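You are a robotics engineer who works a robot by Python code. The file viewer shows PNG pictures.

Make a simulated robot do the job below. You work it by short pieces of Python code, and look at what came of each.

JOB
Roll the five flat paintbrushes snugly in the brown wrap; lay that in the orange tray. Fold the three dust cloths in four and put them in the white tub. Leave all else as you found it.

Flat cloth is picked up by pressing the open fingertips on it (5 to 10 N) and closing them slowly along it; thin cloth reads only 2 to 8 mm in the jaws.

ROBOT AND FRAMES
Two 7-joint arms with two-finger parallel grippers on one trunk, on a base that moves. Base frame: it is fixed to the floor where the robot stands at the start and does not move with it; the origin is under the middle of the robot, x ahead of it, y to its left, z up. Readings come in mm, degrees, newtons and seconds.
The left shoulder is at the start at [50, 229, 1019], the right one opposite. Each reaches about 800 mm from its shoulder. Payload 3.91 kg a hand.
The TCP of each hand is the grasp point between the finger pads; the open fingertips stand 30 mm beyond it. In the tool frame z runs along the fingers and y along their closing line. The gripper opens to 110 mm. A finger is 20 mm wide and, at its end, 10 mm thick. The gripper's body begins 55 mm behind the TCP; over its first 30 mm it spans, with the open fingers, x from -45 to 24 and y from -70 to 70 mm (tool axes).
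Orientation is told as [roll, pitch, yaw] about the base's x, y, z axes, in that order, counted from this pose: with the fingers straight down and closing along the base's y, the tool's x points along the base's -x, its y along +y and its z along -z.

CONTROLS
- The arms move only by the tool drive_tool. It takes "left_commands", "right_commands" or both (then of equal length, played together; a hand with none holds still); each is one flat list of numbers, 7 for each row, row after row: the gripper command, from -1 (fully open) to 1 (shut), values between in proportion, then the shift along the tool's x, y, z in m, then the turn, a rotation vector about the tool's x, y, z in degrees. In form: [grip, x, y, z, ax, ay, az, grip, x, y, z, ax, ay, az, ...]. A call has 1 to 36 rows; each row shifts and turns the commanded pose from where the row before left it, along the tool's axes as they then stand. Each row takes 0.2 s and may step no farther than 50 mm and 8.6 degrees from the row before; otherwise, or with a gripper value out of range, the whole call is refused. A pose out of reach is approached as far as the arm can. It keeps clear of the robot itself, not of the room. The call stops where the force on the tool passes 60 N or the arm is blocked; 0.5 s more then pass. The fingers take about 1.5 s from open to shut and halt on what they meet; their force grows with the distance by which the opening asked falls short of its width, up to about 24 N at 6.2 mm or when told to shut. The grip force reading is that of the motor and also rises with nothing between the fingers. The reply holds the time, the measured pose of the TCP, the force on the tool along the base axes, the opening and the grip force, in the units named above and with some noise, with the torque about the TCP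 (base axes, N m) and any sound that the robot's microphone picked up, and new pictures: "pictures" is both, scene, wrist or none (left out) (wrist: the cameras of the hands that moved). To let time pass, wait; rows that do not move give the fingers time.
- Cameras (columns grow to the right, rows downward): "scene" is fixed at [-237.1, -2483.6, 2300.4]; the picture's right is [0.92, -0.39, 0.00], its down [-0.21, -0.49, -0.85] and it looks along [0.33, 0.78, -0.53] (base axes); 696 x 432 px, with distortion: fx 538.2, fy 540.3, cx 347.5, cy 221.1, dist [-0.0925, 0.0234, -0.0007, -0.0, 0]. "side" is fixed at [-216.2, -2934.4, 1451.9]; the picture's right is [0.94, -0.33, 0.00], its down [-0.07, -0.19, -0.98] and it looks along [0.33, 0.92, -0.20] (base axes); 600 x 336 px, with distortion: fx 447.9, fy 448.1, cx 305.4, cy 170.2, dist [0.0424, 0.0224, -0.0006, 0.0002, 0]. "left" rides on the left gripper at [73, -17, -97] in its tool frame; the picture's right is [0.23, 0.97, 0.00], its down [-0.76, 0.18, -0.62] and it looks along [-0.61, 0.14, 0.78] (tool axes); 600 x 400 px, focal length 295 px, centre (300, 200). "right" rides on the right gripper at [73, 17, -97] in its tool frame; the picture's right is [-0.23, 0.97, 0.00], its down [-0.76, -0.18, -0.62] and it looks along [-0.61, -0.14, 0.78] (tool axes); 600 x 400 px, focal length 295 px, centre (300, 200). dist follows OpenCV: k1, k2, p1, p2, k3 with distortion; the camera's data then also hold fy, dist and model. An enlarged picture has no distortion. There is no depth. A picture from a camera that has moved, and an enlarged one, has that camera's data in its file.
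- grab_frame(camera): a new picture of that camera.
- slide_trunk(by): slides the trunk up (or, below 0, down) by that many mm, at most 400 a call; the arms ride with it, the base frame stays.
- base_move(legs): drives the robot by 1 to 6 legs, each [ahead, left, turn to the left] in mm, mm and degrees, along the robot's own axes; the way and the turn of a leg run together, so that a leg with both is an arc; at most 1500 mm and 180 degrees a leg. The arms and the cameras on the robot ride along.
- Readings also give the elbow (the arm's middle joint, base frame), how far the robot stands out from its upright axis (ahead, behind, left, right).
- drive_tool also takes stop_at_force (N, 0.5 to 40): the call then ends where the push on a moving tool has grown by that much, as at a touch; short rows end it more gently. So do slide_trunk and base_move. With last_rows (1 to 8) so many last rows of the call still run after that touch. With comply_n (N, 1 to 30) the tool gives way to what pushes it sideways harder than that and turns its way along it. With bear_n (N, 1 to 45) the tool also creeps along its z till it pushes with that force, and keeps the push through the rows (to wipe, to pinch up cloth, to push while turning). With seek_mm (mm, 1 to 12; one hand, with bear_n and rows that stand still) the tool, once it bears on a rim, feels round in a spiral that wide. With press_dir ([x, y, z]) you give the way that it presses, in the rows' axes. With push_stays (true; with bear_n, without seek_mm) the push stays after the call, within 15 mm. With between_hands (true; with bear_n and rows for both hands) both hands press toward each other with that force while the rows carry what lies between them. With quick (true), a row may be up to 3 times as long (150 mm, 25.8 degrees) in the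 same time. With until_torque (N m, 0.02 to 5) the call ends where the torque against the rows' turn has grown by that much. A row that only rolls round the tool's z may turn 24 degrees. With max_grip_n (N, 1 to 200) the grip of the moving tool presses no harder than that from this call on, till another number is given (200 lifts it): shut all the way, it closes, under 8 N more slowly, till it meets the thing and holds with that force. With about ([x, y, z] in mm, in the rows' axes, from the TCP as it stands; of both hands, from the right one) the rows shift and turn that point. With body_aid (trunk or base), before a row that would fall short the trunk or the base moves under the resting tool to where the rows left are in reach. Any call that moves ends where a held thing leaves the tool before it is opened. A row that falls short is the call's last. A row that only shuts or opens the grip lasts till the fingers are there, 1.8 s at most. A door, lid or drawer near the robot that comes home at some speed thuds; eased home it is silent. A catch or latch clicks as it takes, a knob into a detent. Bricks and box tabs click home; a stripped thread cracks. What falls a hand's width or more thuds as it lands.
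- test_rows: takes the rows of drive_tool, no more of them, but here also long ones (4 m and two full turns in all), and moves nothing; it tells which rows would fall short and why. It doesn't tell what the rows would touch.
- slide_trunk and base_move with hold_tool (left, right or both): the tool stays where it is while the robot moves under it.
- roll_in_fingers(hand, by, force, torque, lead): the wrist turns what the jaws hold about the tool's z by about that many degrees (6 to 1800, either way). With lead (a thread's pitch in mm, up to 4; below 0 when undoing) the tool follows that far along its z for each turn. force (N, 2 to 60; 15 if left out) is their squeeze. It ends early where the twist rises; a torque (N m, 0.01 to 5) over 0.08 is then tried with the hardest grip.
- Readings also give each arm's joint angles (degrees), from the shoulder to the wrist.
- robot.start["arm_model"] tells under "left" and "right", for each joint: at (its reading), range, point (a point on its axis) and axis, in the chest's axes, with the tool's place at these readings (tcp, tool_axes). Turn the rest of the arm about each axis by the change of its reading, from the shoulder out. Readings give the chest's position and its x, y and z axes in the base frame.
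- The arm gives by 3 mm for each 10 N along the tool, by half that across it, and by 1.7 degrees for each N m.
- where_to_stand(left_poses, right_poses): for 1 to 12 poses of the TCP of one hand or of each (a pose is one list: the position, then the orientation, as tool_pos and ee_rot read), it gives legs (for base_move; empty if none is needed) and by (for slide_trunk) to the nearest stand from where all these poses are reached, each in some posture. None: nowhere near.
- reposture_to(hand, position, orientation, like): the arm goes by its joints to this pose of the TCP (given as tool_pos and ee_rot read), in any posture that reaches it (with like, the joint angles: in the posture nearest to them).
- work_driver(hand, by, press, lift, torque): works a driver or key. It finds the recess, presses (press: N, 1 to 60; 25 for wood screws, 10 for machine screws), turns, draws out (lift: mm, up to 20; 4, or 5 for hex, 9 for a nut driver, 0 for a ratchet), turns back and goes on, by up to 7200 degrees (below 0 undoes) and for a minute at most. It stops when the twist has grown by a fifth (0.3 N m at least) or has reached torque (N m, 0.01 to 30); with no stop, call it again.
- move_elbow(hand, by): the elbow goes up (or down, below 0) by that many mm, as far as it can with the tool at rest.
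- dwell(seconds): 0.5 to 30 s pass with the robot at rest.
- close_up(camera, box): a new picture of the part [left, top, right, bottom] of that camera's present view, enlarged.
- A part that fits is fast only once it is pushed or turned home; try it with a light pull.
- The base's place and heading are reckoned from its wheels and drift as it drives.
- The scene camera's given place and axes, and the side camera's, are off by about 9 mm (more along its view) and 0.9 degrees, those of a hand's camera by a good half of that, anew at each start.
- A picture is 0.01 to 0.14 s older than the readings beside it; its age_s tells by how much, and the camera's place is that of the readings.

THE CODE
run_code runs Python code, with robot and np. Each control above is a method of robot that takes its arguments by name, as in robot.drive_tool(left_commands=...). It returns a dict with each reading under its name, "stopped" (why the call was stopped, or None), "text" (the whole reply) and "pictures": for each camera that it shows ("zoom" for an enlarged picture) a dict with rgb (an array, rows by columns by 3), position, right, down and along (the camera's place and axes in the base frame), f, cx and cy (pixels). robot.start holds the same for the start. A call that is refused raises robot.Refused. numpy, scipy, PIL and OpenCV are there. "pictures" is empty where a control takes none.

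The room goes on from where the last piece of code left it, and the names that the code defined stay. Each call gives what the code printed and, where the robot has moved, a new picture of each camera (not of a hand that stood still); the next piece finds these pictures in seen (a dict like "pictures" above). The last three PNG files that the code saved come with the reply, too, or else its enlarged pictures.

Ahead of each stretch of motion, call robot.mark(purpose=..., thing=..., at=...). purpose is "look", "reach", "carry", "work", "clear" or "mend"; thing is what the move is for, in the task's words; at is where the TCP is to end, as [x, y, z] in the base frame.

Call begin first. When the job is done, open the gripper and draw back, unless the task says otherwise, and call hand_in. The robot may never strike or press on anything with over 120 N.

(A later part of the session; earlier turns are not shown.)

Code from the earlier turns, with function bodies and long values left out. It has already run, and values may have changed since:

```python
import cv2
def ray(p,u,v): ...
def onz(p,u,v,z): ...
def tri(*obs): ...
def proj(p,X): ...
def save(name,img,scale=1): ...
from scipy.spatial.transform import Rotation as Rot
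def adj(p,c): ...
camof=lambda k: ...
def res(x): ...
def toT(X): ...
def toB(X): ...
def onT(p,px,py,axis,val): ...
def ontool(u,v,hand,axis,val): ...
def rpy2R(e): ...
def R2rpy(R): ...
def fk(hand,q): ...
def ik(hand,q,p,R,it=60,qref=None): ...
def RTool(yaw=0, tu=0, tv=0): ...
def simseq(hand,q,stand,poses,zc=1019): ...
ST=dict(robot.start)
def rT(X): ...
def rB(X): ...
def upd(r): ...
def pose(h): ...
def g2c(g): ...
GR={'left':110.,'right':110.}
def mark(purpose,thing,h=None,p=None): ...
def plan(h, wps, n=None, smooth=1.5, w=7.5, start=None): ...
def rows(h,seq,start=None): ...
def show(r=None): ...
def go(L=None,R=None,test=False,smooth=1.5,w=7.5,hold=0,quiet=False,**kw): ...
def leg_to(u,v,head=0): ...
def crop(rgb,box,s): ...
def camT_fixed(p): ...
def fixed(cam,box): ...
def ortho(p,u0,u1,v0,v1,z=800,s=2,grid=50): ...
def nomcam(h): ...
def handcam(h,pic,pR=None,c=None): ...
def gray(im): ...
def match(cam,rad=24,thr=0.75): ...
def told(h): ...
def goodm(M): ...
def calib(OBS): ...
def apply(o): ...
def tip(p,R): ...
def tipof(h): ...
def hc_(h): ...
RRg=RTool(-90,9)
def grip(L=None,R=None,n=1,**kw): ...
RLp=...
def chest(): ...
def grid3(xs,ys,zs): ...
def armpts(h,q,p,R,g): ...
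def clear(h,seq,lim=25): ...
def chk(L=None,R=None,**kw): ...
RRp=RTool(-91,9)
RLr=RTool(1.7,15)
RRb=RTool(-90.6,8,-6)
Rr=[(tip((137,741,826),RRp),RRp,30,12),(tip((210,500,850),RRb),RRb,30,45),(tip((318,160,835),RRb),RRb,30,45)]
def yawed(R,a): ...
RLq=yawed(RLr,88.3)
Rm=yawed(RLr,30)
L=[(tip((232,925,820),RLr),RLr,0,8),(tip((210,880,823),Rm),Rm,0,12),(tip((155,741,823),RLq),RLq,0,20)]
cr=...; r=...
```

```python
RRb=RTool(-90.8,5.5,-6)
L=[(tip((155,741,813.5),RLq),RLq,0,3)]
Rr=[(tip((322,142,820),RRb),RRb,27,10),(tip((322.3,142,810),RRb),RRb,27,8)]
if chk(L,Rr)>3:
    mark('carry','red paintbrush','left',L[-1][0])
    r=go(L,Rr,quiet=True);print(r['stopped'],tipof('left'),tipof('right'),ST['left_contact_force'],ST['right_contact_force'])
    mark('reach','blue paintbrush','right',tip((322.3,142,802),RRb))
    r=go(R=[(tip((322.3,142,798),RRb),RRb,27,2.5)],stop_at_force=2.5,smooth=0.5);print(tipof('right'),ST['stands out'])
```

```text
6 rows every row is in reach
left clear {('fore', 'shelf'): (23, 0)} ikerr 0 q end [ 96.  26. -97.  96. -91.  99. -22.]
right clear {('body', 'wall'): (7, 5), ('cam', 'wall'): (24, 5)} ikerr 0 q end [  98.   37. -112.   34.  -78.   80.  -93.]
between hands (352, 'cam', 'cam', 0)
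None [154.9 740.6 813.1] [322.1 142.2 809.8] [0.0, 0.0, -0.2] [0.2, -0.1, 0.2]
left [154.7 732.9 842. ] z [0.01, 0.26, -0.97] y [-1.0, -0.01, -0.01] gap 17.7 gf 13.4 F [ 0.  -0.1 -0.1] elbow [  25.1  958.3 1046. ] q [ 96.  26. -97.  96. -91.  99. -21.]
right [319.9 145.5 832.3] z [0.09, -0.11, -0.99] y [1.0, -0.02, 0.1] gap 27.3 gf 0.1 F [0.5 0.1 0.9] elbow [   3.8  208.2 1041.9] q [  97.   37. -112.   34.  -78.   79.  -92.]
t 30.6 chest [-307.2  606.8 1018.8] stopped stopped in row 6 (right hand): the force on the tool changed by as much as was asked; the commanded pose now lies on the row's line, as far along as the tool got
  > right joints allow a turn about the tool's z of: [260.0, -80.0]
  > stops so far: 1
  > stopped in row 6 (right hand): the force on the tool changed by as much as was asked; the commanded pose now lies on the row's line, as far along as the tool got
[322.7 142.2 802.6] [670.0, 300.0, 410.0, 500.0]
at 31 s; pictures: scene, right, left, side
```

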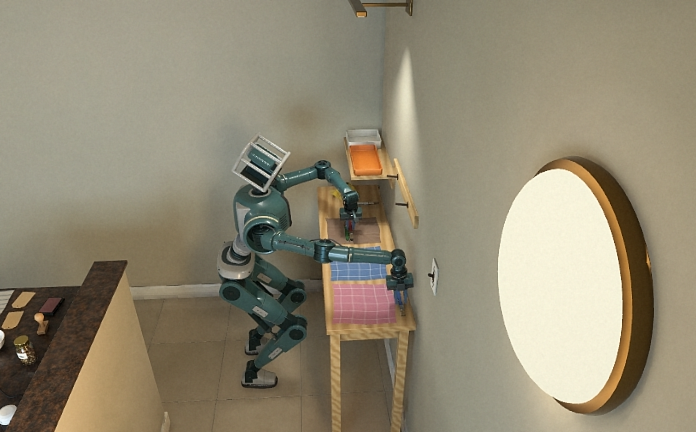

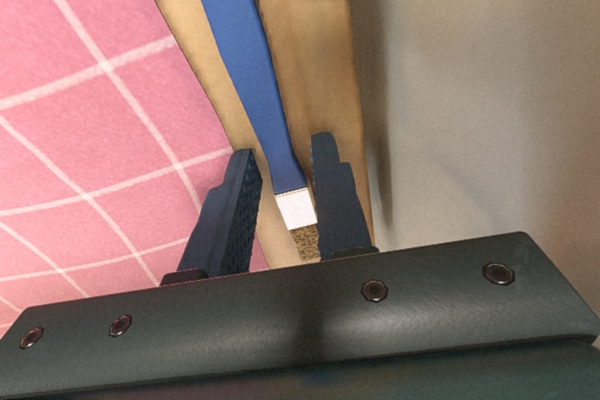

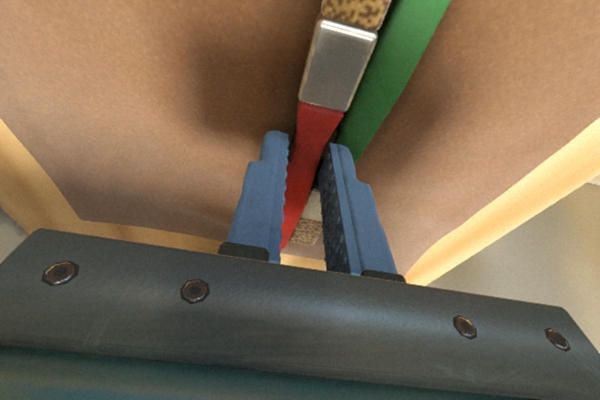

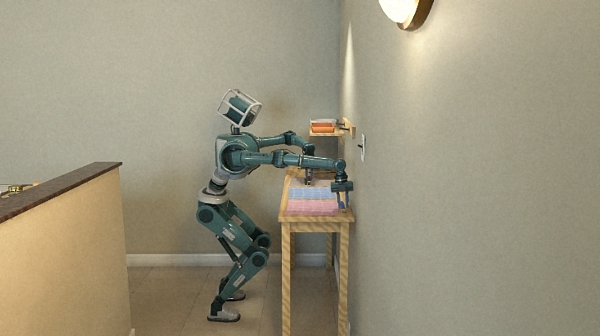

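```python
mark('reach','blue paintbrush','right')
r=grip(L=27,R=0);show()
RLw=RTool(0,15);Rm=yawed(RLw,45);RRq=yawed(RRb,-0.2)
L=[(tip((155,741,826),RLq),RLq,30,8),(tip((185,860,826),Rm),Rm,32,30),(tip((247,1015,824),RLw),RLw,34,30)]
Rr=[(tip((319,142,822),RRb),RRb,0,15),(tip((200,480,850),RRq),RRq,0,45),(tip((137,728,826),RRq),RRq,0,35)]
if ST['right_finger_gap']>15 and chk(L,Rr)>4:
    mark('carry','blue paintbrush','right',Rr[-1][0])
    r=go(L,Rr)
    cl,cr=hc_('left'),hc_('right')
    save('a.png',ortho(cr,100,200,620,860,z=816,s=4,grid=10));save('b.png',ortho(cl,130,360,940,1100,z=807.5,s=3,grid=10))
```

```text
left [154.7 732.8 842. ] z [0.01, 0.26, -0.97] y [-1.0, -0.01, -0.01] gap 26.7 gf 0.1 F [-0.   0.1 -0.2] elbow [  25.1  958.3 1046.9] q [ 96.  26. -97.  96. -91.  99. -21.]
right [319.8 145.3 832.3] z [0.09, -0.1, -0.99] y [1.0, -0.01, 0.09] gap 18.0 gf 14.1 F [ 0.2  0.2 -0.4] elbow [   3.6  208.1 1041. ] q [  97.   37. -111.   34.  -78.   79.  -93.]
t 31.5 chest [-307.1  606.7 1018.8] stopped None
19 rows every row is in reach
left clear {('fore', 'shelf'): (20, 18), ('wrist', 'shelf'): (11, 9)} ikerr 0 q end [  97.   62.  -96.   82.  -92.   76. -159.]
right clear {('body', 'wall'): (7, 0), ('cam', 'wall'): (24, 0), ('wrist', 'shelf'): (11, 17)} ikerr 0 q end [ 106.  -12. -105.   69.  -76.   84.  -10.]
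between hands (116, 'body', 'cam', 18)
left [ 239.3 1015.   853. ] z [0.26, -0.0, -0.97] y [-0.0, 1.0, -0.0] gap 32.9 gf 0.1 F [ 0.1 -0.4 -0.1] elbow [ -98.1 1101.3 1035.2] q [  96.   62.  -96.   82.  -92.   76. -159.]
right [134.4 731.6 855.2] z [0.09, -0.1, -0.99] y [1.0, -0.02, 0.1] gap 18.0 gf 14.3 F [ 0.3 -0.2 -0.2] elbow [  34.1  465.2 1093. ] q [ 105.  -12. -105.   69.  -76.   84.  -10.]
t 35.8 chest [-307.1  606.7 1019.2] stopped None
  > left joints allow a turn about the tool's z of: [10.0, -330.0]
  > right joints allow a turn about the tool's z of: [190.0, -160.0]
  > stops so far: 1
at 36 s; pictures: scene, right, left, side, a.png, b.png
```

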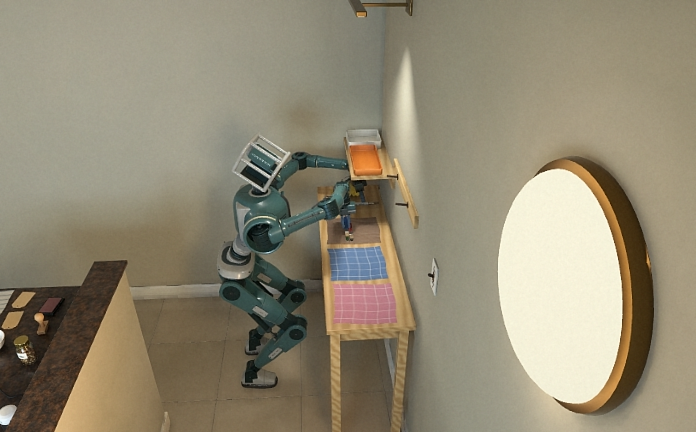

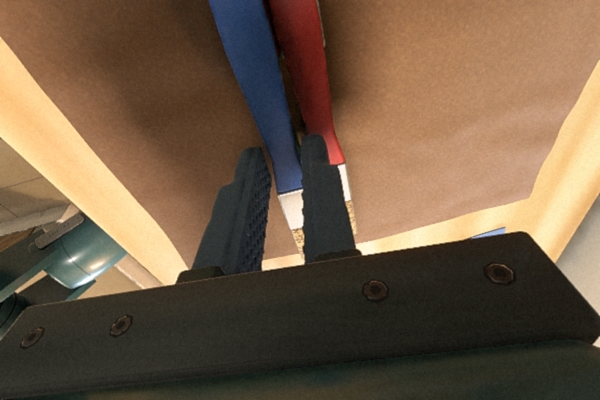

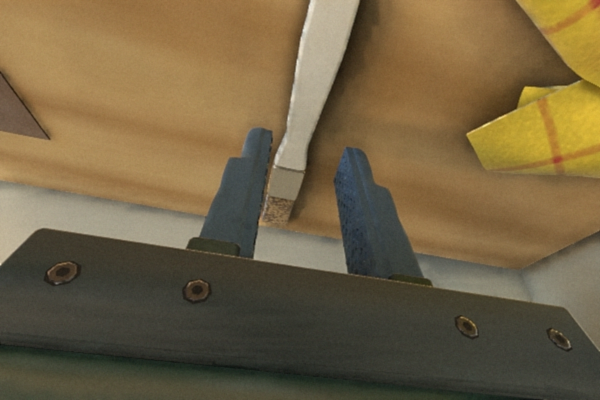

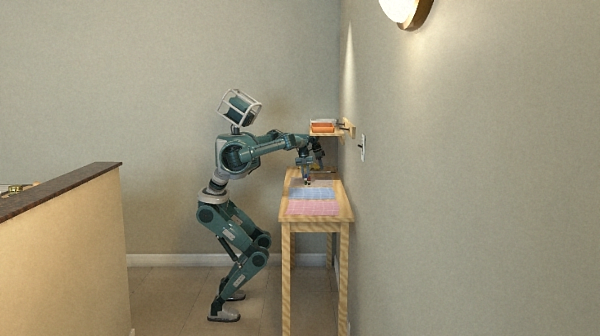

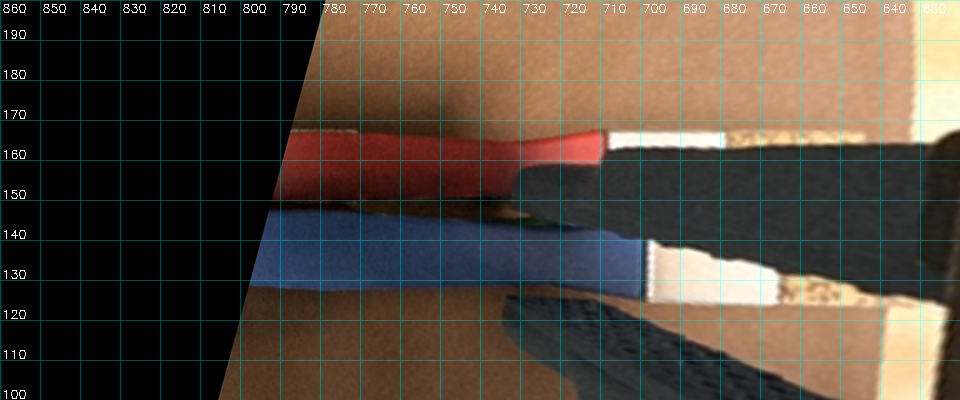

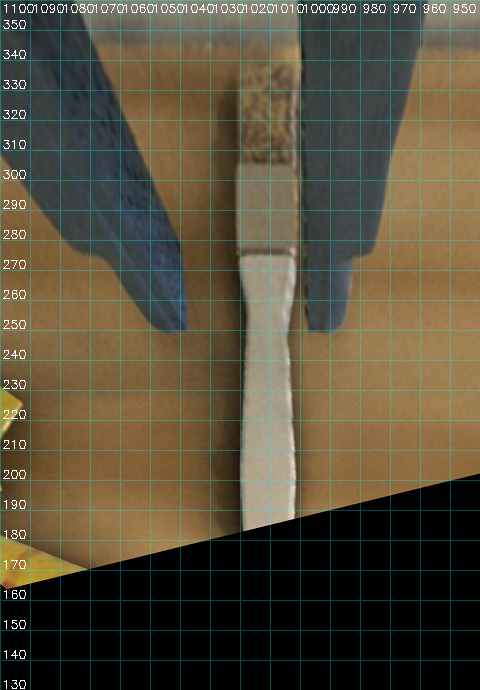

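```python
RRq=yawed(RRq,1.0);RLw=RTool(0.5,15)
L=[(tip((245,1021,812),RLw),RLw,32,8),(tip((245,1021,803.3),RLw),RLw,32,5)]
Rr=[(tip((137.2,728,817),RRq),RRq,0,3)]
mark('carry','blue paintbrush','right',Rr[-1][0])
r=go(L,Rr,quiet=True);print(r['stopped'],tipof('left'),tipof('right'),ST['left_contact_force'],ST['right_contact_force'])
mark('reach','white paintbrush','left')
r=grip(L=0,R=27);show()
cr=hc_('right')
save('a.png',ortho(cr,100,200,620,860,z=816,s=4,grid=10))
```

```text
None [ 245.6 1020.7  809.9] [138.2 727.7 817.7] [-0.8, 1.3, 11.3] [0.4, 0.4, -0.1]
left [ 238.1 1019.9  839.5] z [0.27, -0.0, -0.96] y [-0.01, 1.0, -0.0] gap 0.0 gf 6.4 F [ 0.  -1.  10.6] elbow [-102.1 1104.3 1029.9] q [  94.   63.  -96.   83.  -93.   73. -160.]
right [135.4 731.1 846.9] z [0.1, -0.1, -0.99] y [0.99, 0.0, 0.1] gap 27.0 gf 0.1 F [ 0.1 -0.2 -0.1] elbow [  34.5  466.8 1088.1] q [ 104.  -12. -106.   69.  -77.   83.  -11.]
t 39.9 chest [-307.8  606.3 1019.4] stopped None
at 40 s; pictures: scene, right, left, side, a.png
```

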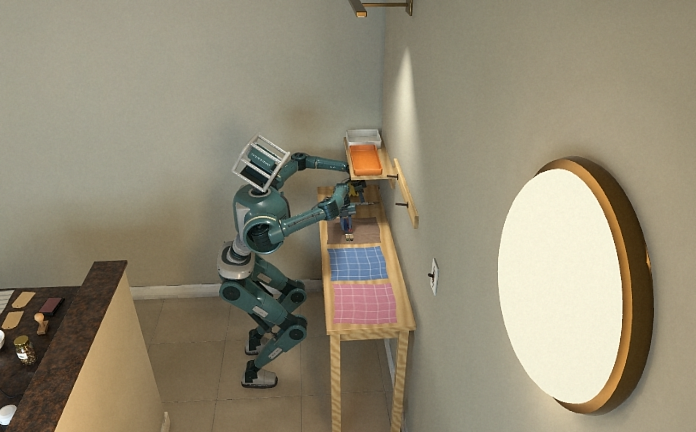

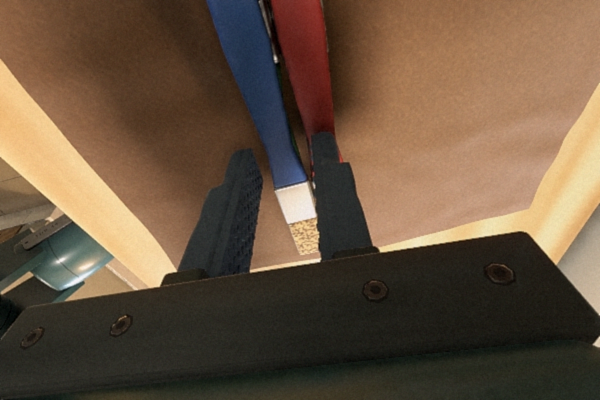

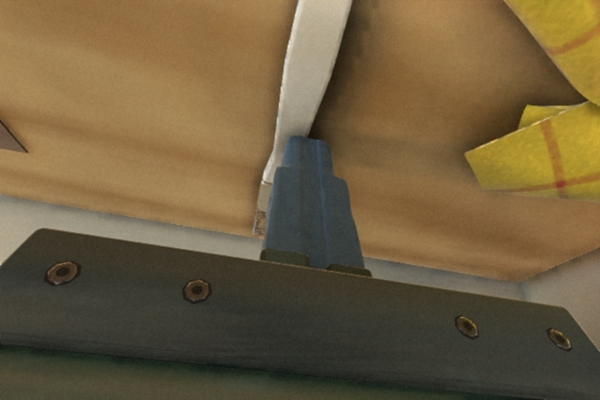

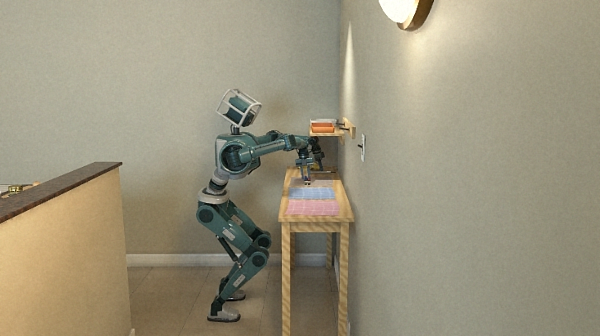

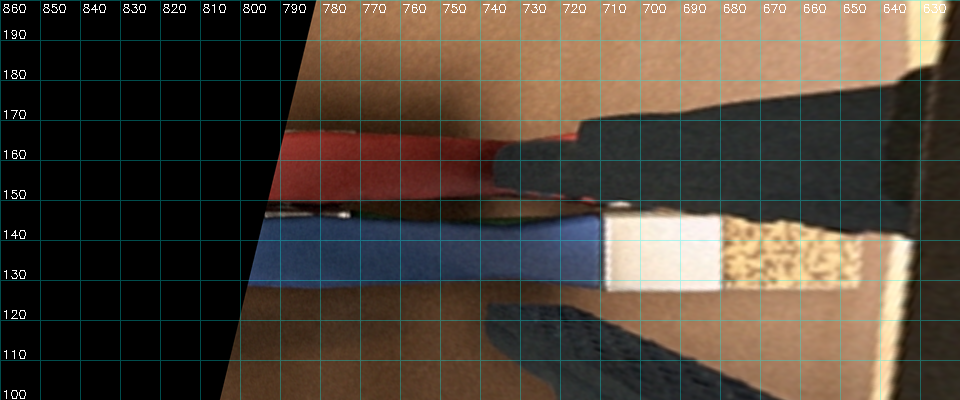

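```python
def ortho(p,u0,u1,v0,v1,z=800,s=2,grid=50):
    us=np.arange(u1,u0,-1/s);vs=np.arange(v1,v0,-1/s)
    VV,UU=np.meshgrid(vs,us);X=np.stack([UU.ravel(),VV.ravel(),np.full(UU.size,z)],1)
    q=proj(p,X).astype(np.float32);q[(X-p['position'])@p['along']<5]=-10;q=q.reshape(UU.shape+(2,))
    im=cv2.remap(np.ascontiguousarray(p['rgb']),q[...,0],q[...,1],cv2.INTER_CUBIC)
    if grid:
        ov=im.copy();lab=grid if grid*s>=55 else grid*2
        gu=range(int(np.ceil(u0/grid)*grid),int(u1)+1,grid);gv=range(int(np.ceil(v0/grid)*grid),int(v1)+1,grid)
        for u in gu:y=int(round((u1-u)*s));cv2.line(ov,(0,y),(im.shape[1],y),(0,255,255),1)
        for v in gv:xx=int(round((v1-v)*s));cv2.line(ov,(xx,0),(xx,im.shape[0]),(0,255,255),1)
        im=cv2.addWeighted(ov,0.28,im,0.72,0)
        for u in gu:
            if u%lab==0:y=int(round((u1-u)*s));cv2.line(im,(0,y),(8,y),(255,255,255),1);cv2.putText(im,str(u),(10,y+4),0,0.4,(255,255,255),1)
        for v in gv:
            if v%lab==0:xx=int(round((v1-v)*s));cv2.line(im,(xx,0),(xx,8),(255,255,255),1);cv2.putText(im,str(v),(xx-4*len(str(v)),20),0,0.4,(255,255,255),1)
    return im
mark('mend','white paintbrush','left',tip((245,1012,818),RLw))
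L=[(tip((245,1020,818),RLw),RLw,0,6),(tip((245,1012,818),RLw),RLw,34,3)]
RRh=RTool(-60,15)
Rr=[(tip((137,728,828),RRq),RRq,30,6),(tip((90,560,860),RRh),RRh,36,35)]
if chk(L,Rr)>4:
    r=go(L,Rr)
    cl=hc_('left');save('b.png',ortho(cl,130,360,940,1100,z=807.5,s=3,grid=10))
```

```text
9 rows every row is in reach
left clear {('wrist', 'shelf'): (24, 4)} ikerr 0 q end [  95.   62.  -96.   83.  -93.   75. -158.]
right clear {('wrist', 'shelf'): (15, 1)} ikerr 0 q end [ 116.   25. -105.  119.  -87.   76.  -27.]
between hands (120, 'body', 'cam', 0)
left [ 236.6 1013.5  839.8] z [0.25, 0.0, -0.97] y [-0.01, 1.0, -0.0] gap 34.4 gf 0.1 F [-0.2 -0.2  0. ] elbow [ -98.3 1102.3 1030.8] q [  95.   62.  -96.   83.  -93.   75. -159.]
right [ 81.9 560.5 888.5] z [0.26, -0.0, -0.97] y [0.84, 0.5, 0.22] gap 34.1 gf 0.0 F [ 0.5  0.3 -0.1] elbow [   9.6  268.3 1137.9] q [ 115.   25. -105.  119.  -87.   77.  -27.]
t 42.1 chest [-307.   607.  1019.5] stopped None
  > left joints allow a turn about the tool's z of: [10.0, -330.0]
  > right joints allow a turn about the tool's z of: [200.0, -140.0]
  > stops so far: 1
at 42 s; pictures: scene, right, left, side, b.png
```

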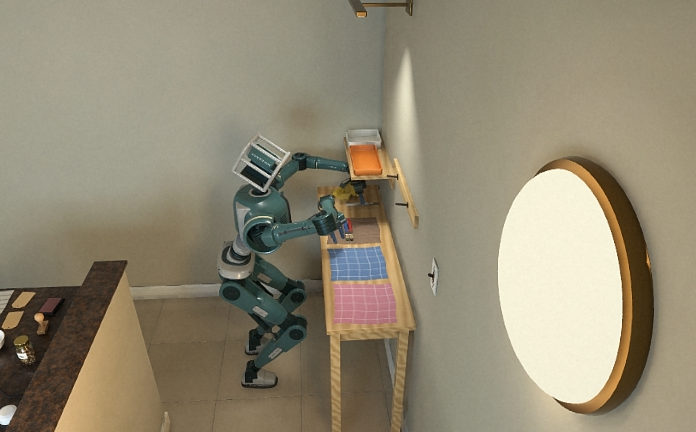

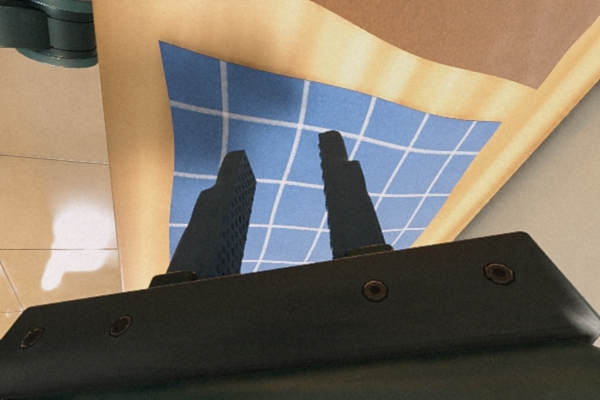

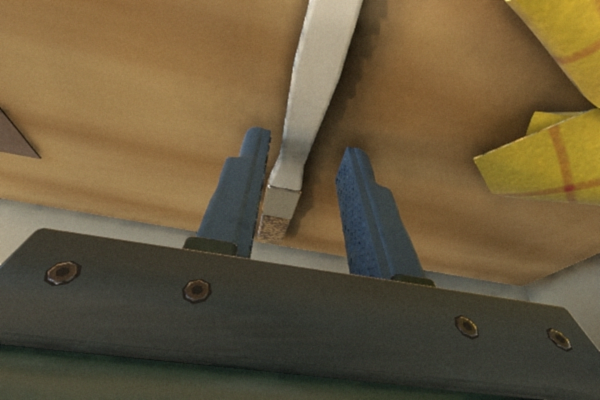

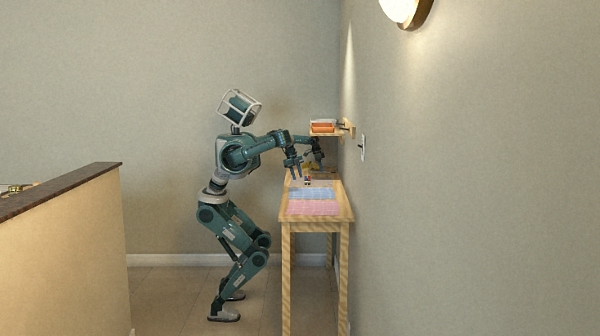

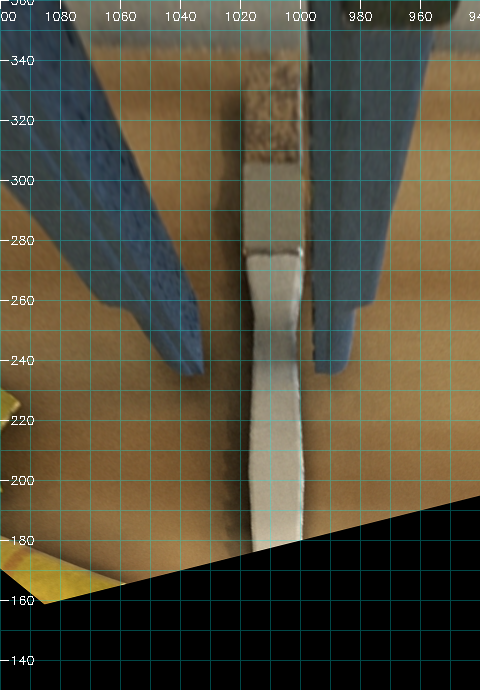

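```python
RLw=RTool(0.7,15)
mark('reach','white paintbrush','left',tip((245,1009,803.3),RLw))
r=go(L=[(tip((245,1009,809),RLw),RLw,34,4),(tip((245,1009,803.3),RLw),RLw,34,4)],quiet=True);print(tipof('left'),ST['left_contact_force'])
if ST['left_contact_force'][2]<4:
    r=grip(L=0);print(ST['left_finger_gap'])
    RLq=yawed(RLw,89.3);Rm=yawed(RLw,40)
    L=[(tip((243,1007,820),RLw),RLw,0,8),(tip((212,930,826),Rm),Rm,0,25),(tip((147,741,833),RLq),RLq,0,25)]
    if ST['left_finger_gap']>15 and chk(L)>6:
        mark('carry','white paintbrush','left',L[-1][0])
        r=go(L)
        cl=hc_('left');save('a.png',ortho(cl,100,200,620,860,z=817,s=4,grid=10))
        a=fixed('side',[290,160,340,195]);save('b.png',a['rgb'])
```

```text
[ 245.3 1009.2  803.1] [0.0, -0.3, 0.0]
17.7
18 rows every row is in reach
left clear {('wrist', 'shelf'): (9, 14), ('fore', 'shelf'): (18, 16)} ikerr 0 q end [ 97.  27. -95.  97. -89. 102. -21.]
left [146.  733.1 862.2] z [0.01, 0.26, -0.97] y [-1.0, 0.0, -0.01] gap 17.7 gf 13.0 F [0.2 0.1 0. ] elbow [  23.   961.7 1055.8] q [ 98.  27. -95.  98. -89. 102. -21.]
right [ 82.1 560.7 888.2] z [0.26, -0.01, -0.97] y [0.84, 0.5, 0.22] gap 34.1 gf 0.0 F [ 0.5  0.1 -0.3] elbow [  10.8  268.7 1137.9] q [ 115.   25. -105.  119.  -87.   77.  -27.]
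t 48.5 chest [-306.9  606.9 1019.1] stopped None
  > left joints allow a turn about the tool's z of: [150.0, -190.0]
  > stops so far: 1
at 49 s; pictures: scene, left, side, a.png, b.png
```

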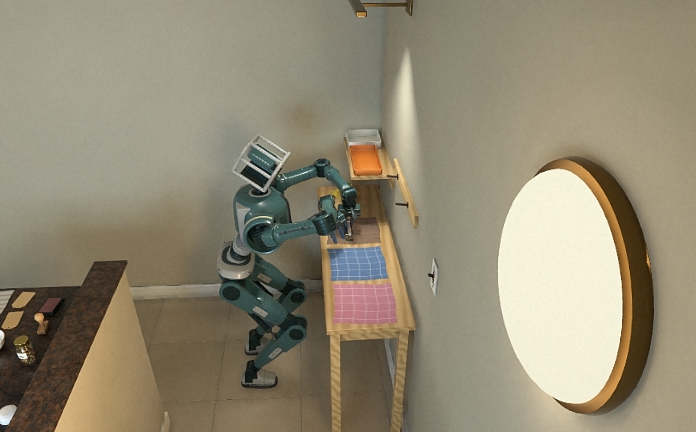

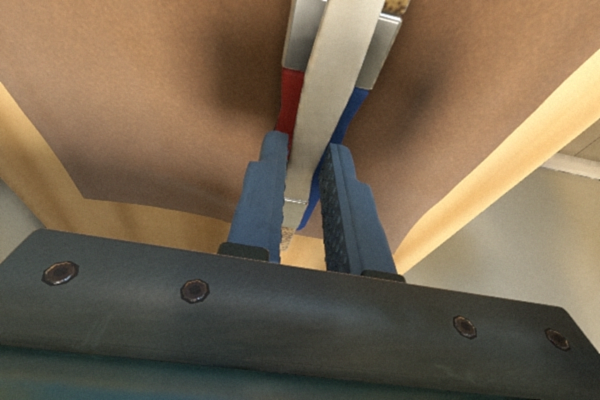

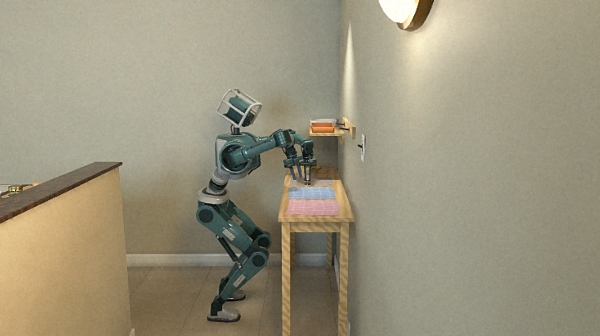

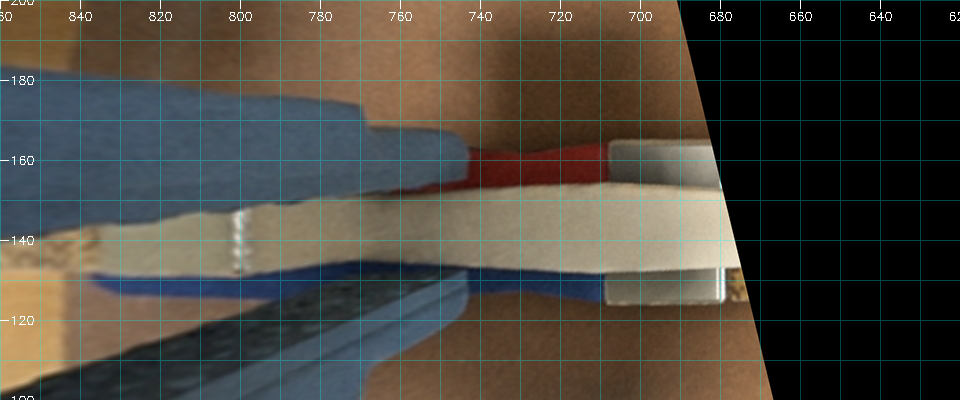

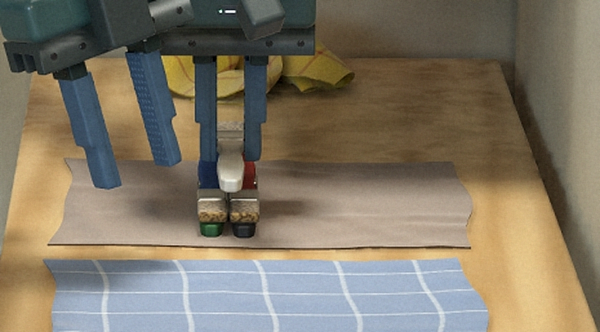

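```python
mark('carry','white paintbrush','left',tip((145.3,741,821.6),RLq))
r=go(L=[(tip((145.3,741,821.6),RLq),RLq,0,4)],quiet=True);print(tipof('left'),ST['left_contact_force'])
mark('clear','white paintbrush','left')
r=grip(L=28)
RLa=RTool(90,0,-5);RRa=RTool(-90,0,5)
L=[(tip((144,741,836),RLq),RLq,30,8),(tip((90,790,842),RTool(90,3,7)),RTool(90,3,7),30,25),(tip((54,856,822),RLa),RLa,30,25)]
Rr=[(tip((75,560,850),RTool(-75,8)),RTool(-75,8),30,8),(tip((52,640,822),RRa),RRa,30,15)]
chk(L,Rr)
a=fixed('side',[290,160,340,195]);save('b.png',a['rgb'])
```

```text
[145.5 740.7 822. ] [0.2, -0.5, 1.0]
10 rows every row is in reach
left clear {('fore', 'shelf'): (21, 1), ('wrist', 'shelf'): (12, 3)} ikerr 0 q end [ 93.  68. -89. 125. -84.  88. -33.]
right clear {} ikerr 0 q end [ 107.   14. -103.  108.  -76.   72.    2.]
between hands (-5, 'cam', 'cam', 5)
at 50 s; pictures: scene, left, side, b.png
```

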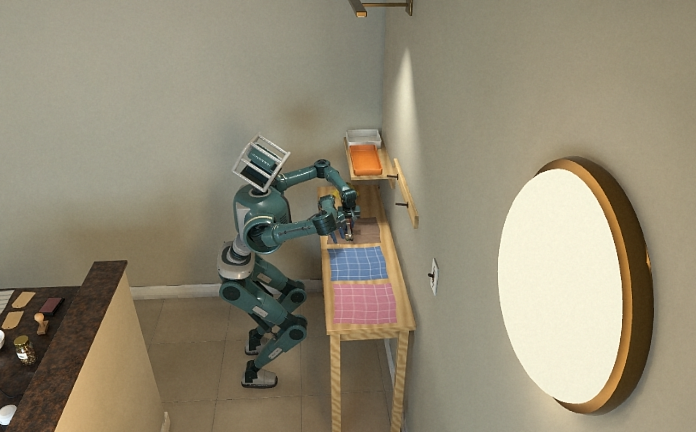

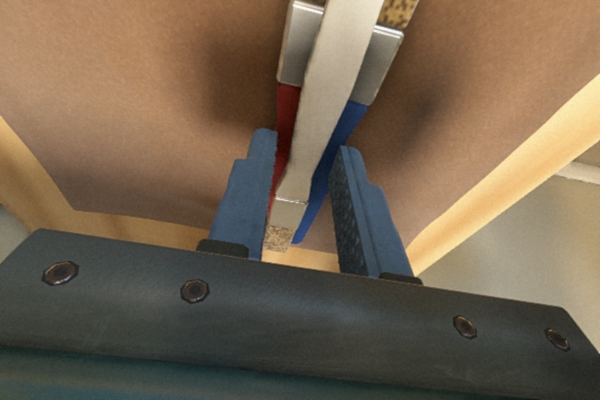

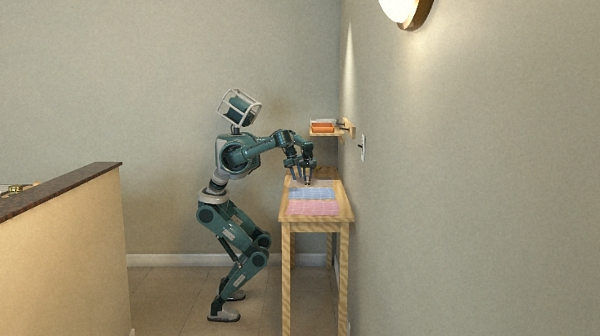

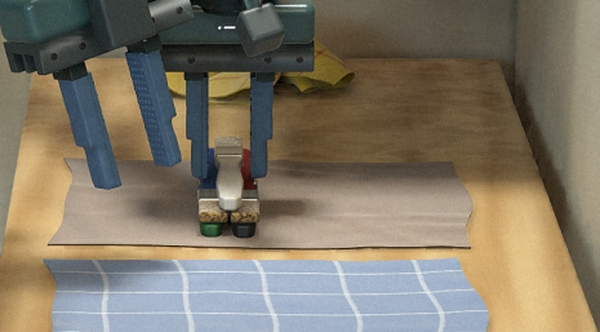

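```python
def W(p,R,g,sp,*n): return (tip(p,R),R,g,sp,*n)
L=[W((144,741,836),RLq,30,8),W((110,830,838),RTool(90,3,3),30,28),W((54,856,822),RLa,30,20)]
Rr=[W((75,545,845),RTool(-70,10),30,8,5),W((52,640,822),RRa,30,22)]
chk(L,Rr)
def foldA(v,yaw,tv,u0):
    return [W((u0+22,v,801),RTool(yaw,0,tv),0,15),W((88,v,826),RTool(yaw,-14,tv),0,12),W((120,v,844),RTool(yaw,-26,tv),0,12),W((152,v,836),RTool(yaw,-30,tv),0,12)]
chk(L+foldA(856,90,-5,54),Rr+foldA(640,-90,5,52))
```

```text
11 rows every row is in reach
left clear {('fore', 'shelf'): (20, 2), ('wrist', 'shelf'): (3, 3)} ikerr 0 q end [ 94.  68. -90. 125. -84.  88. -33.]
right clear {} ikerr 0 q end [ 107.   14. -103.  108.  -77.   72.    2.]
between hands (26, 'cam', 'cam', 10)
22 rows every row is in reach
left clear {('fore', 'shelf'): (15, 16), ('wrist', 'shelf'): (2, 3), ('wrist', 'trayF'): (24, 16), ('wrist', 'trayR'): (24, 3)} ikerr 0 q end [ 94.  38. -96.  70. -65. 111. -54.]
right clear {} ikerr 0 q end [ 95.  -0. -99.  50. -54. 101. -37.]
between hands (26, 'cam', 'cam', 21)
at 50 s; pictures: scene, side
```

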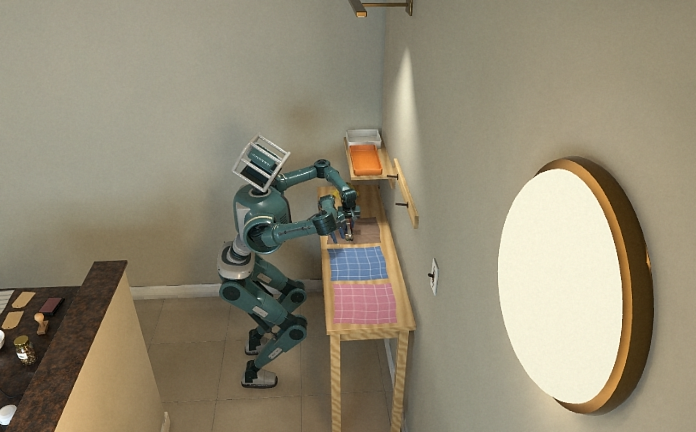

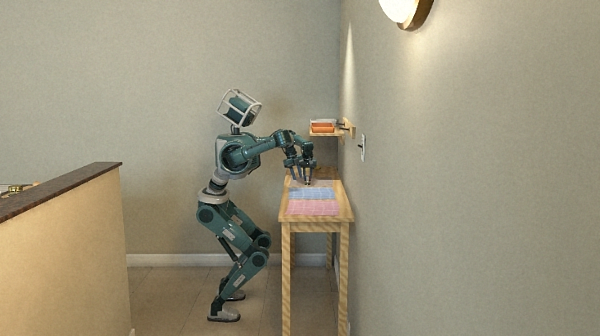

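```python
L=[W((144,741,836),RTool(90,6,15),30,6),W((105,828,836),RTool(90,8,3),30,28),W((54,856,822),RLa,30,20)]
if chk(L,Rr)>10:
    mark('reach','brown wrap','left',L[-1][0])
    r=go(L,Rr)
    cl,cr=hc_('left'),hc_('right')
    save('a.png',np.hstack([ortho(cl,0,180,780,920,z=801,s=4,grid=10),ortho(cr,0,180,580,720,z=799.5,s=4,grid=10)]))
    a=fixed('side',[275,150,335,195]);save('b.png',a['rgb'])
```

```text
11 rows every row is in reach
left clear {('wrist', 'shelf'): (20, 3)} ikerr 0 q end [ 94.  68. -91. 125. -84.  88. -33.]
right clear {} ikerr 0 q end [ 107.   14. -103.  108.  -77.   72.    2.]
between hands (26, 'cam', 'cam', 10)
left [ 54.9 858.1 852. ] z [-0.0, -0.08, -1.0] y [-1.0, -0.0, 0.0] gap 27.9 gf 0.1 F [ 0.2 -0.3 -0.1] elbow [-126.6 1117.1 1027.8] q [ 94.  68. -90. 125. -84.  88. -33.]
right [ 52.2 637.2 853.5] z [-0.0, 0.09, -1.0] y [1.0, 0.0, 0.0] gap 31.0 gf 0.2 F [ 0.4 -0.1  0.1] elbow [  37.8  326.1 1107.2] q [ 108.   14. -103.  108.  -76.   72.    1.]
t 53.6 chest [-306.9  606.8 1018.6] stopped None
  > left joints allow a turn about the tool's z of: [130.0, -200.0]
  > right joints allow a turn about the tool's z of: [220.0, -170.0]
  > stops so far: 1
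at 54 s; pictures: scene, right, left, side, a.png, b.png
```

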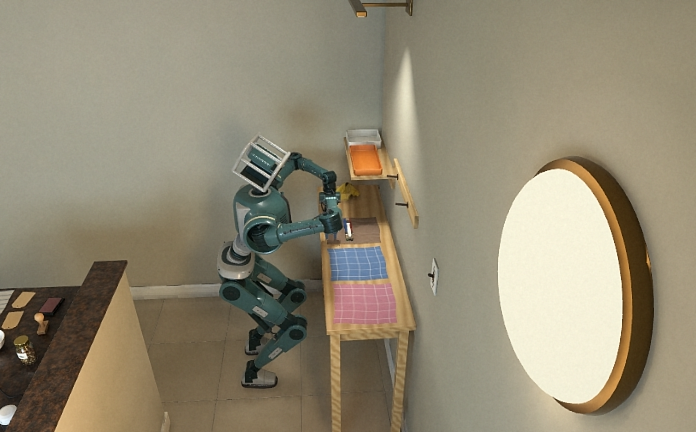

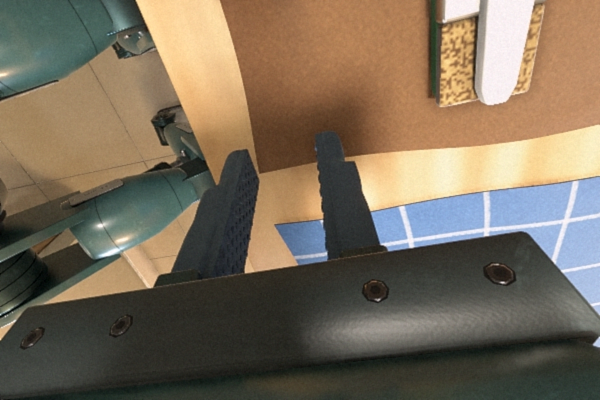

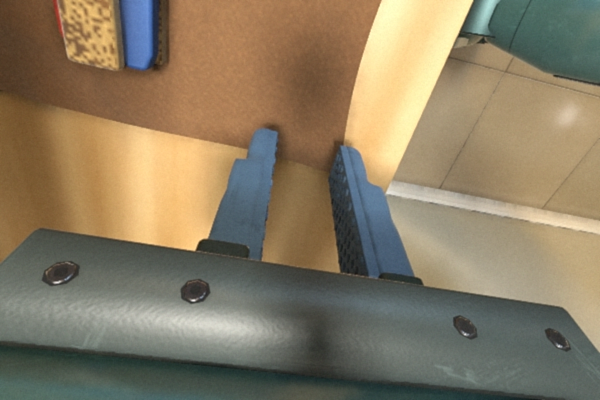

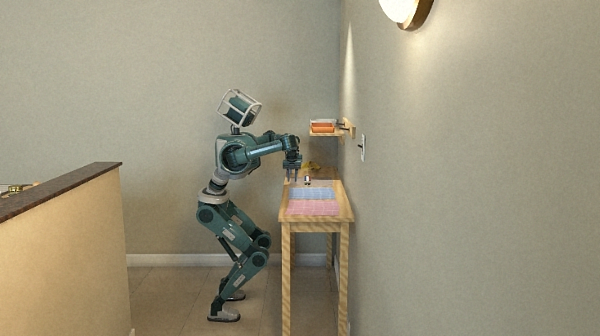

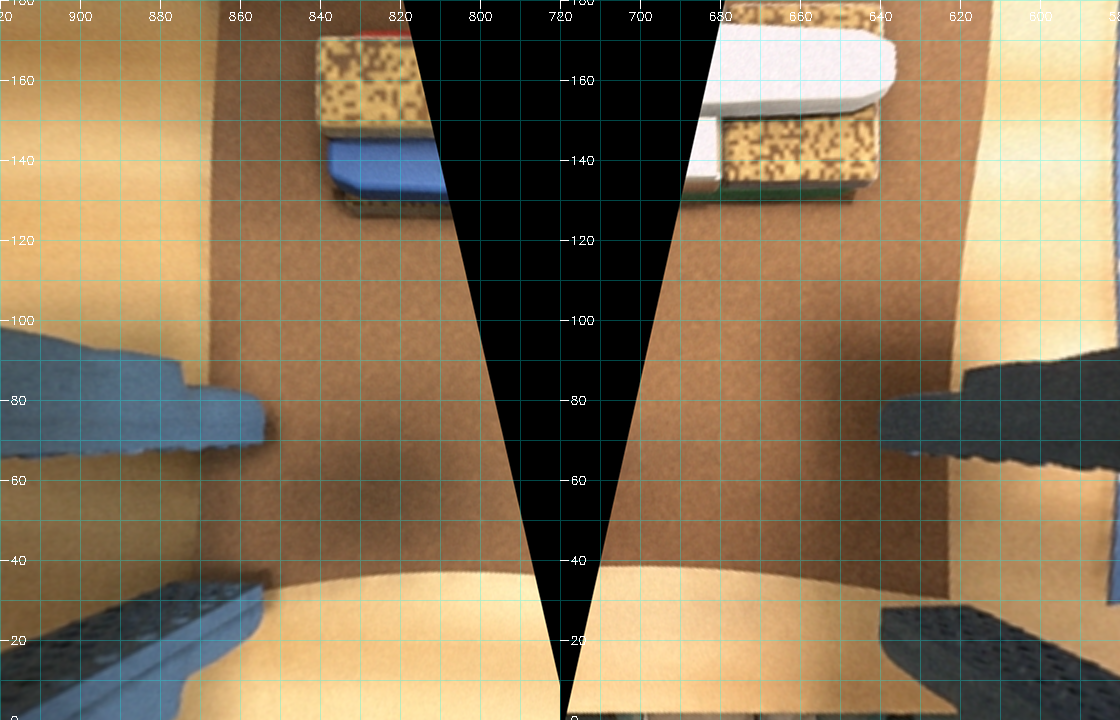

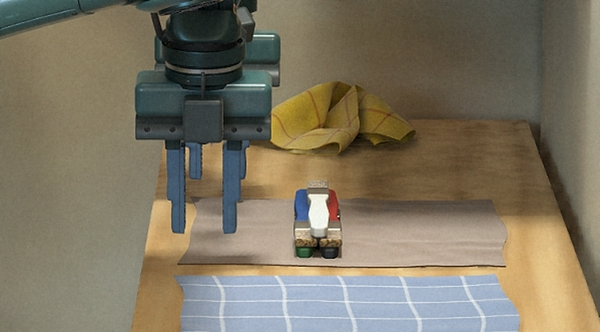

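```python
CMD={}
def pinch(spec,bear=7,step=4.,pre=3,post=3,**kw):
    # spec: hand -> direction (table frame) in which the hand moves by half the closing, or None
    a={};n=max(int(np.ceil((ST[h+'_finger_gap']-8)/step)) for h in spec)
    for h,d in spec.items():
        p,R=pose(h);g0=ST[h+'_finger_gap'];rw=[g2c(GR[h]),0,0,0,0,0,0]*pre
        gs=list(np.linspace(g0,8,n+1)[1:])+[0];prev=g0
        for g in gs:
            s=(R.T@np.array(d,float))*(prev-max(g,3))/2/1000 if d is not None else np.zeros(3);prev=g
            rw+=[g2c(g),*map(float,s),0,0,0]
        a[h+'_commands']=rw+[1,0,0,0,0,0,0]*post;GR[h]=0
    r=upd(robot.drive_tool(**a,bear_n=bear,**kw));show(r)
    for h in spec:print(h,'tip',tipof(h))
    return r
L=[W((53,853,803),RLa,28,8)];Rr=[W((55.5,642,801.5),RRa,31,8)]
mark('reach','brown wrap','left',L[-1][0])
r=go(L,Rr,quiet=True);print(tipof('left'),tipof('right'),ST['left_contact_force'],ST['right_contact_force'])
mark('work','brown wrap','left')
r=pinch({'left':(1,0,0),'right':(1,0,0)})
a=fixed('side',[275,155,335,195]);save('b.png',a['rgb'])
a=fixed('scene',[310,195,390,255]);save('c.png',a['rgb'])
```

```text
[ 52.1 853.4 803.4] [ 55.  641.5 801.2] [0.0, -0.4, 0.0] [0.2, -0.1, -0.1]
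left [ 64.6 855.2 831.8] z [0.01, -0.08, -1.0] y [-1.0, 0.0, -0.01] gap 2.5 gf 14.7 F [-0.3  0.1  8.2] elbow [-118.9 1113.4 1021.1] q [ 91.  66. -91. 123. -88.  86. -34.]
right [ 68.7 639.5 830. ] z [0.0, 0.09, -1.0] y [1.0, -0.0, 0.0] gap 2.5 gf 13.6 F [-1.6 -0.2  8.7] elbow [  43.4  331.3 1092. ] q [ 105.   13. -105.  105.  -79.   70.   -1.]
t 58.0 chest [-307.7  606.6 1019. ] stopped None
  > left joints allow a turn about the tool's z of: [130.0, -200.0]
  > right joints allow a turn about the tool's z of: [220.0, -170.0]
  > stops so far: 1
left tip [ 64.8 852.8 801.9]
right tip [ 68.8 642.2 800.1]
at 58 s; pictures: scene, right, left, side, b.png, c.png
```

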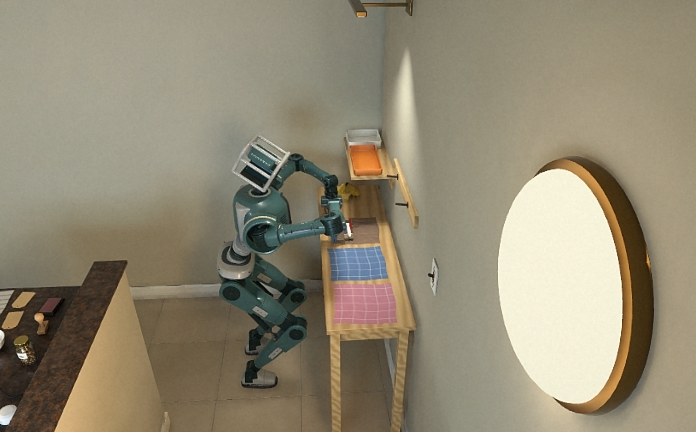

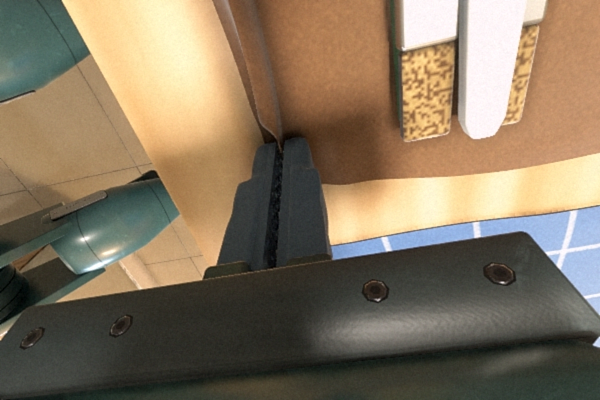

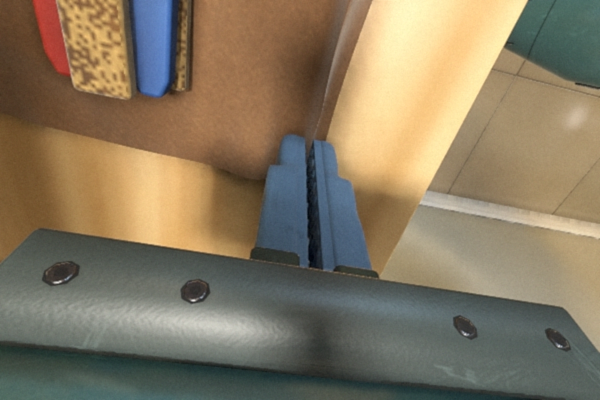

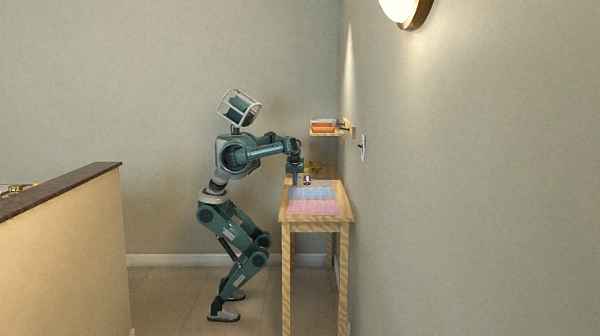

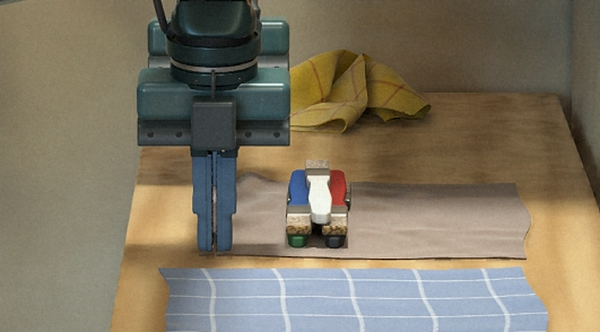

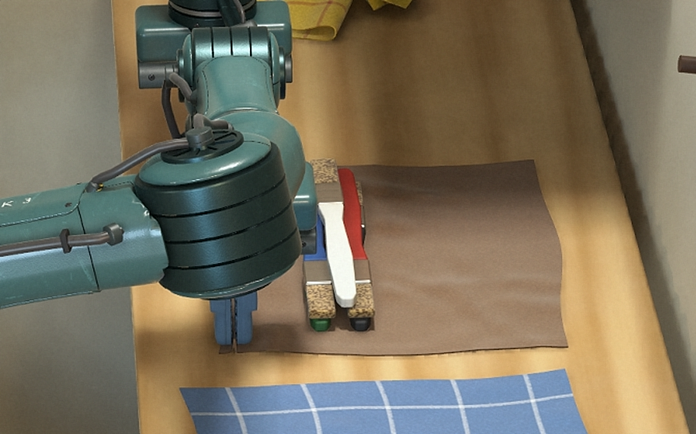

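```python
a=robot.close_up(camera='left',box=[200,0,440,200])['pictures']['zoom'];b=robot.close_up(camera='right',box=[160,0,400,200])['pictures']['zoom']
save('a.png',np.hstack([a['rgb'],b['rgb']]))
a=fixed('scene',[322,228,358,252]);save('c.png',a['rgb'])
a=fixed('side',[287,175,317,192]);save('b.png',a['rgb'])
```

```text
at 58 s; pictures: a.png, c.png, b.png
```

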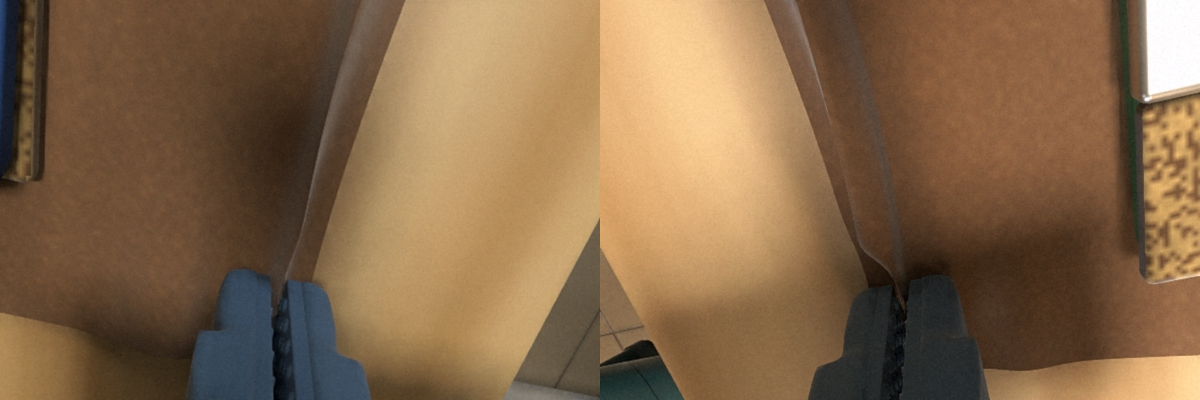

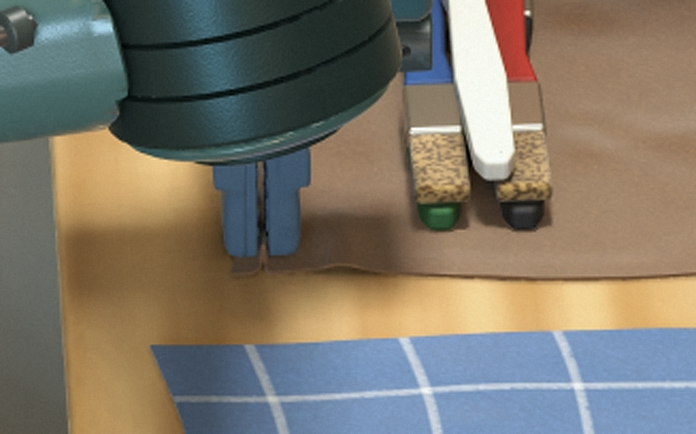

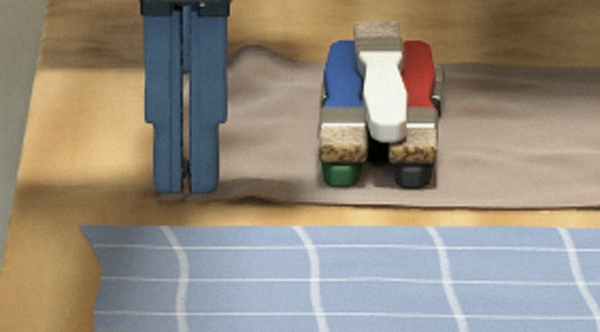

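```python
def arcA(v,yaw,tv,du,dz):
    return [W((76+du,v,821+dz),RTool(yaw,-9,tv),0,10),W((96+du,v,840+dz),RTool(yaw,-22,tv),0,10),W((122+du,v,847+dz),RTool(yaw,-29,tv),0,10),W((148+du,v,843+dz),RTool(yaw,-30,tv),0,10)]
L=arcA(852.8,90,-5,0,0);Rr=arcA(642.2,-90,5,3.5,-1.5)
if chk(L,Rr)>8:
    mark('work','brown wrap','left',L[-1][0])
    r=go(L,Rr);print(tipof('left'),tipof('right'))
    a=fixed('side',[287,165,327,192]);save('b.png',a['rgb'])
    a=fixed('scene',[320,205,380,252]);save('c.png',a['rgb'])
```

```text
13 rows every row is in reach
left clear {('wrist', 'shelf'): (5, 6), ('fore', 'shelf'): (14, 6), ('wrist', 'trayF'): (22, 6)} ikerr 0 q end [ 94.  39. -95.  71. -65. 111. -53.]
right clear {} ikerr 0 q end [ 95.  -1. -99.  50. -53. 102. -36.]
between hands (20, 'cam', 'cam', 0)
at 58 s; pictures: scene, side
```

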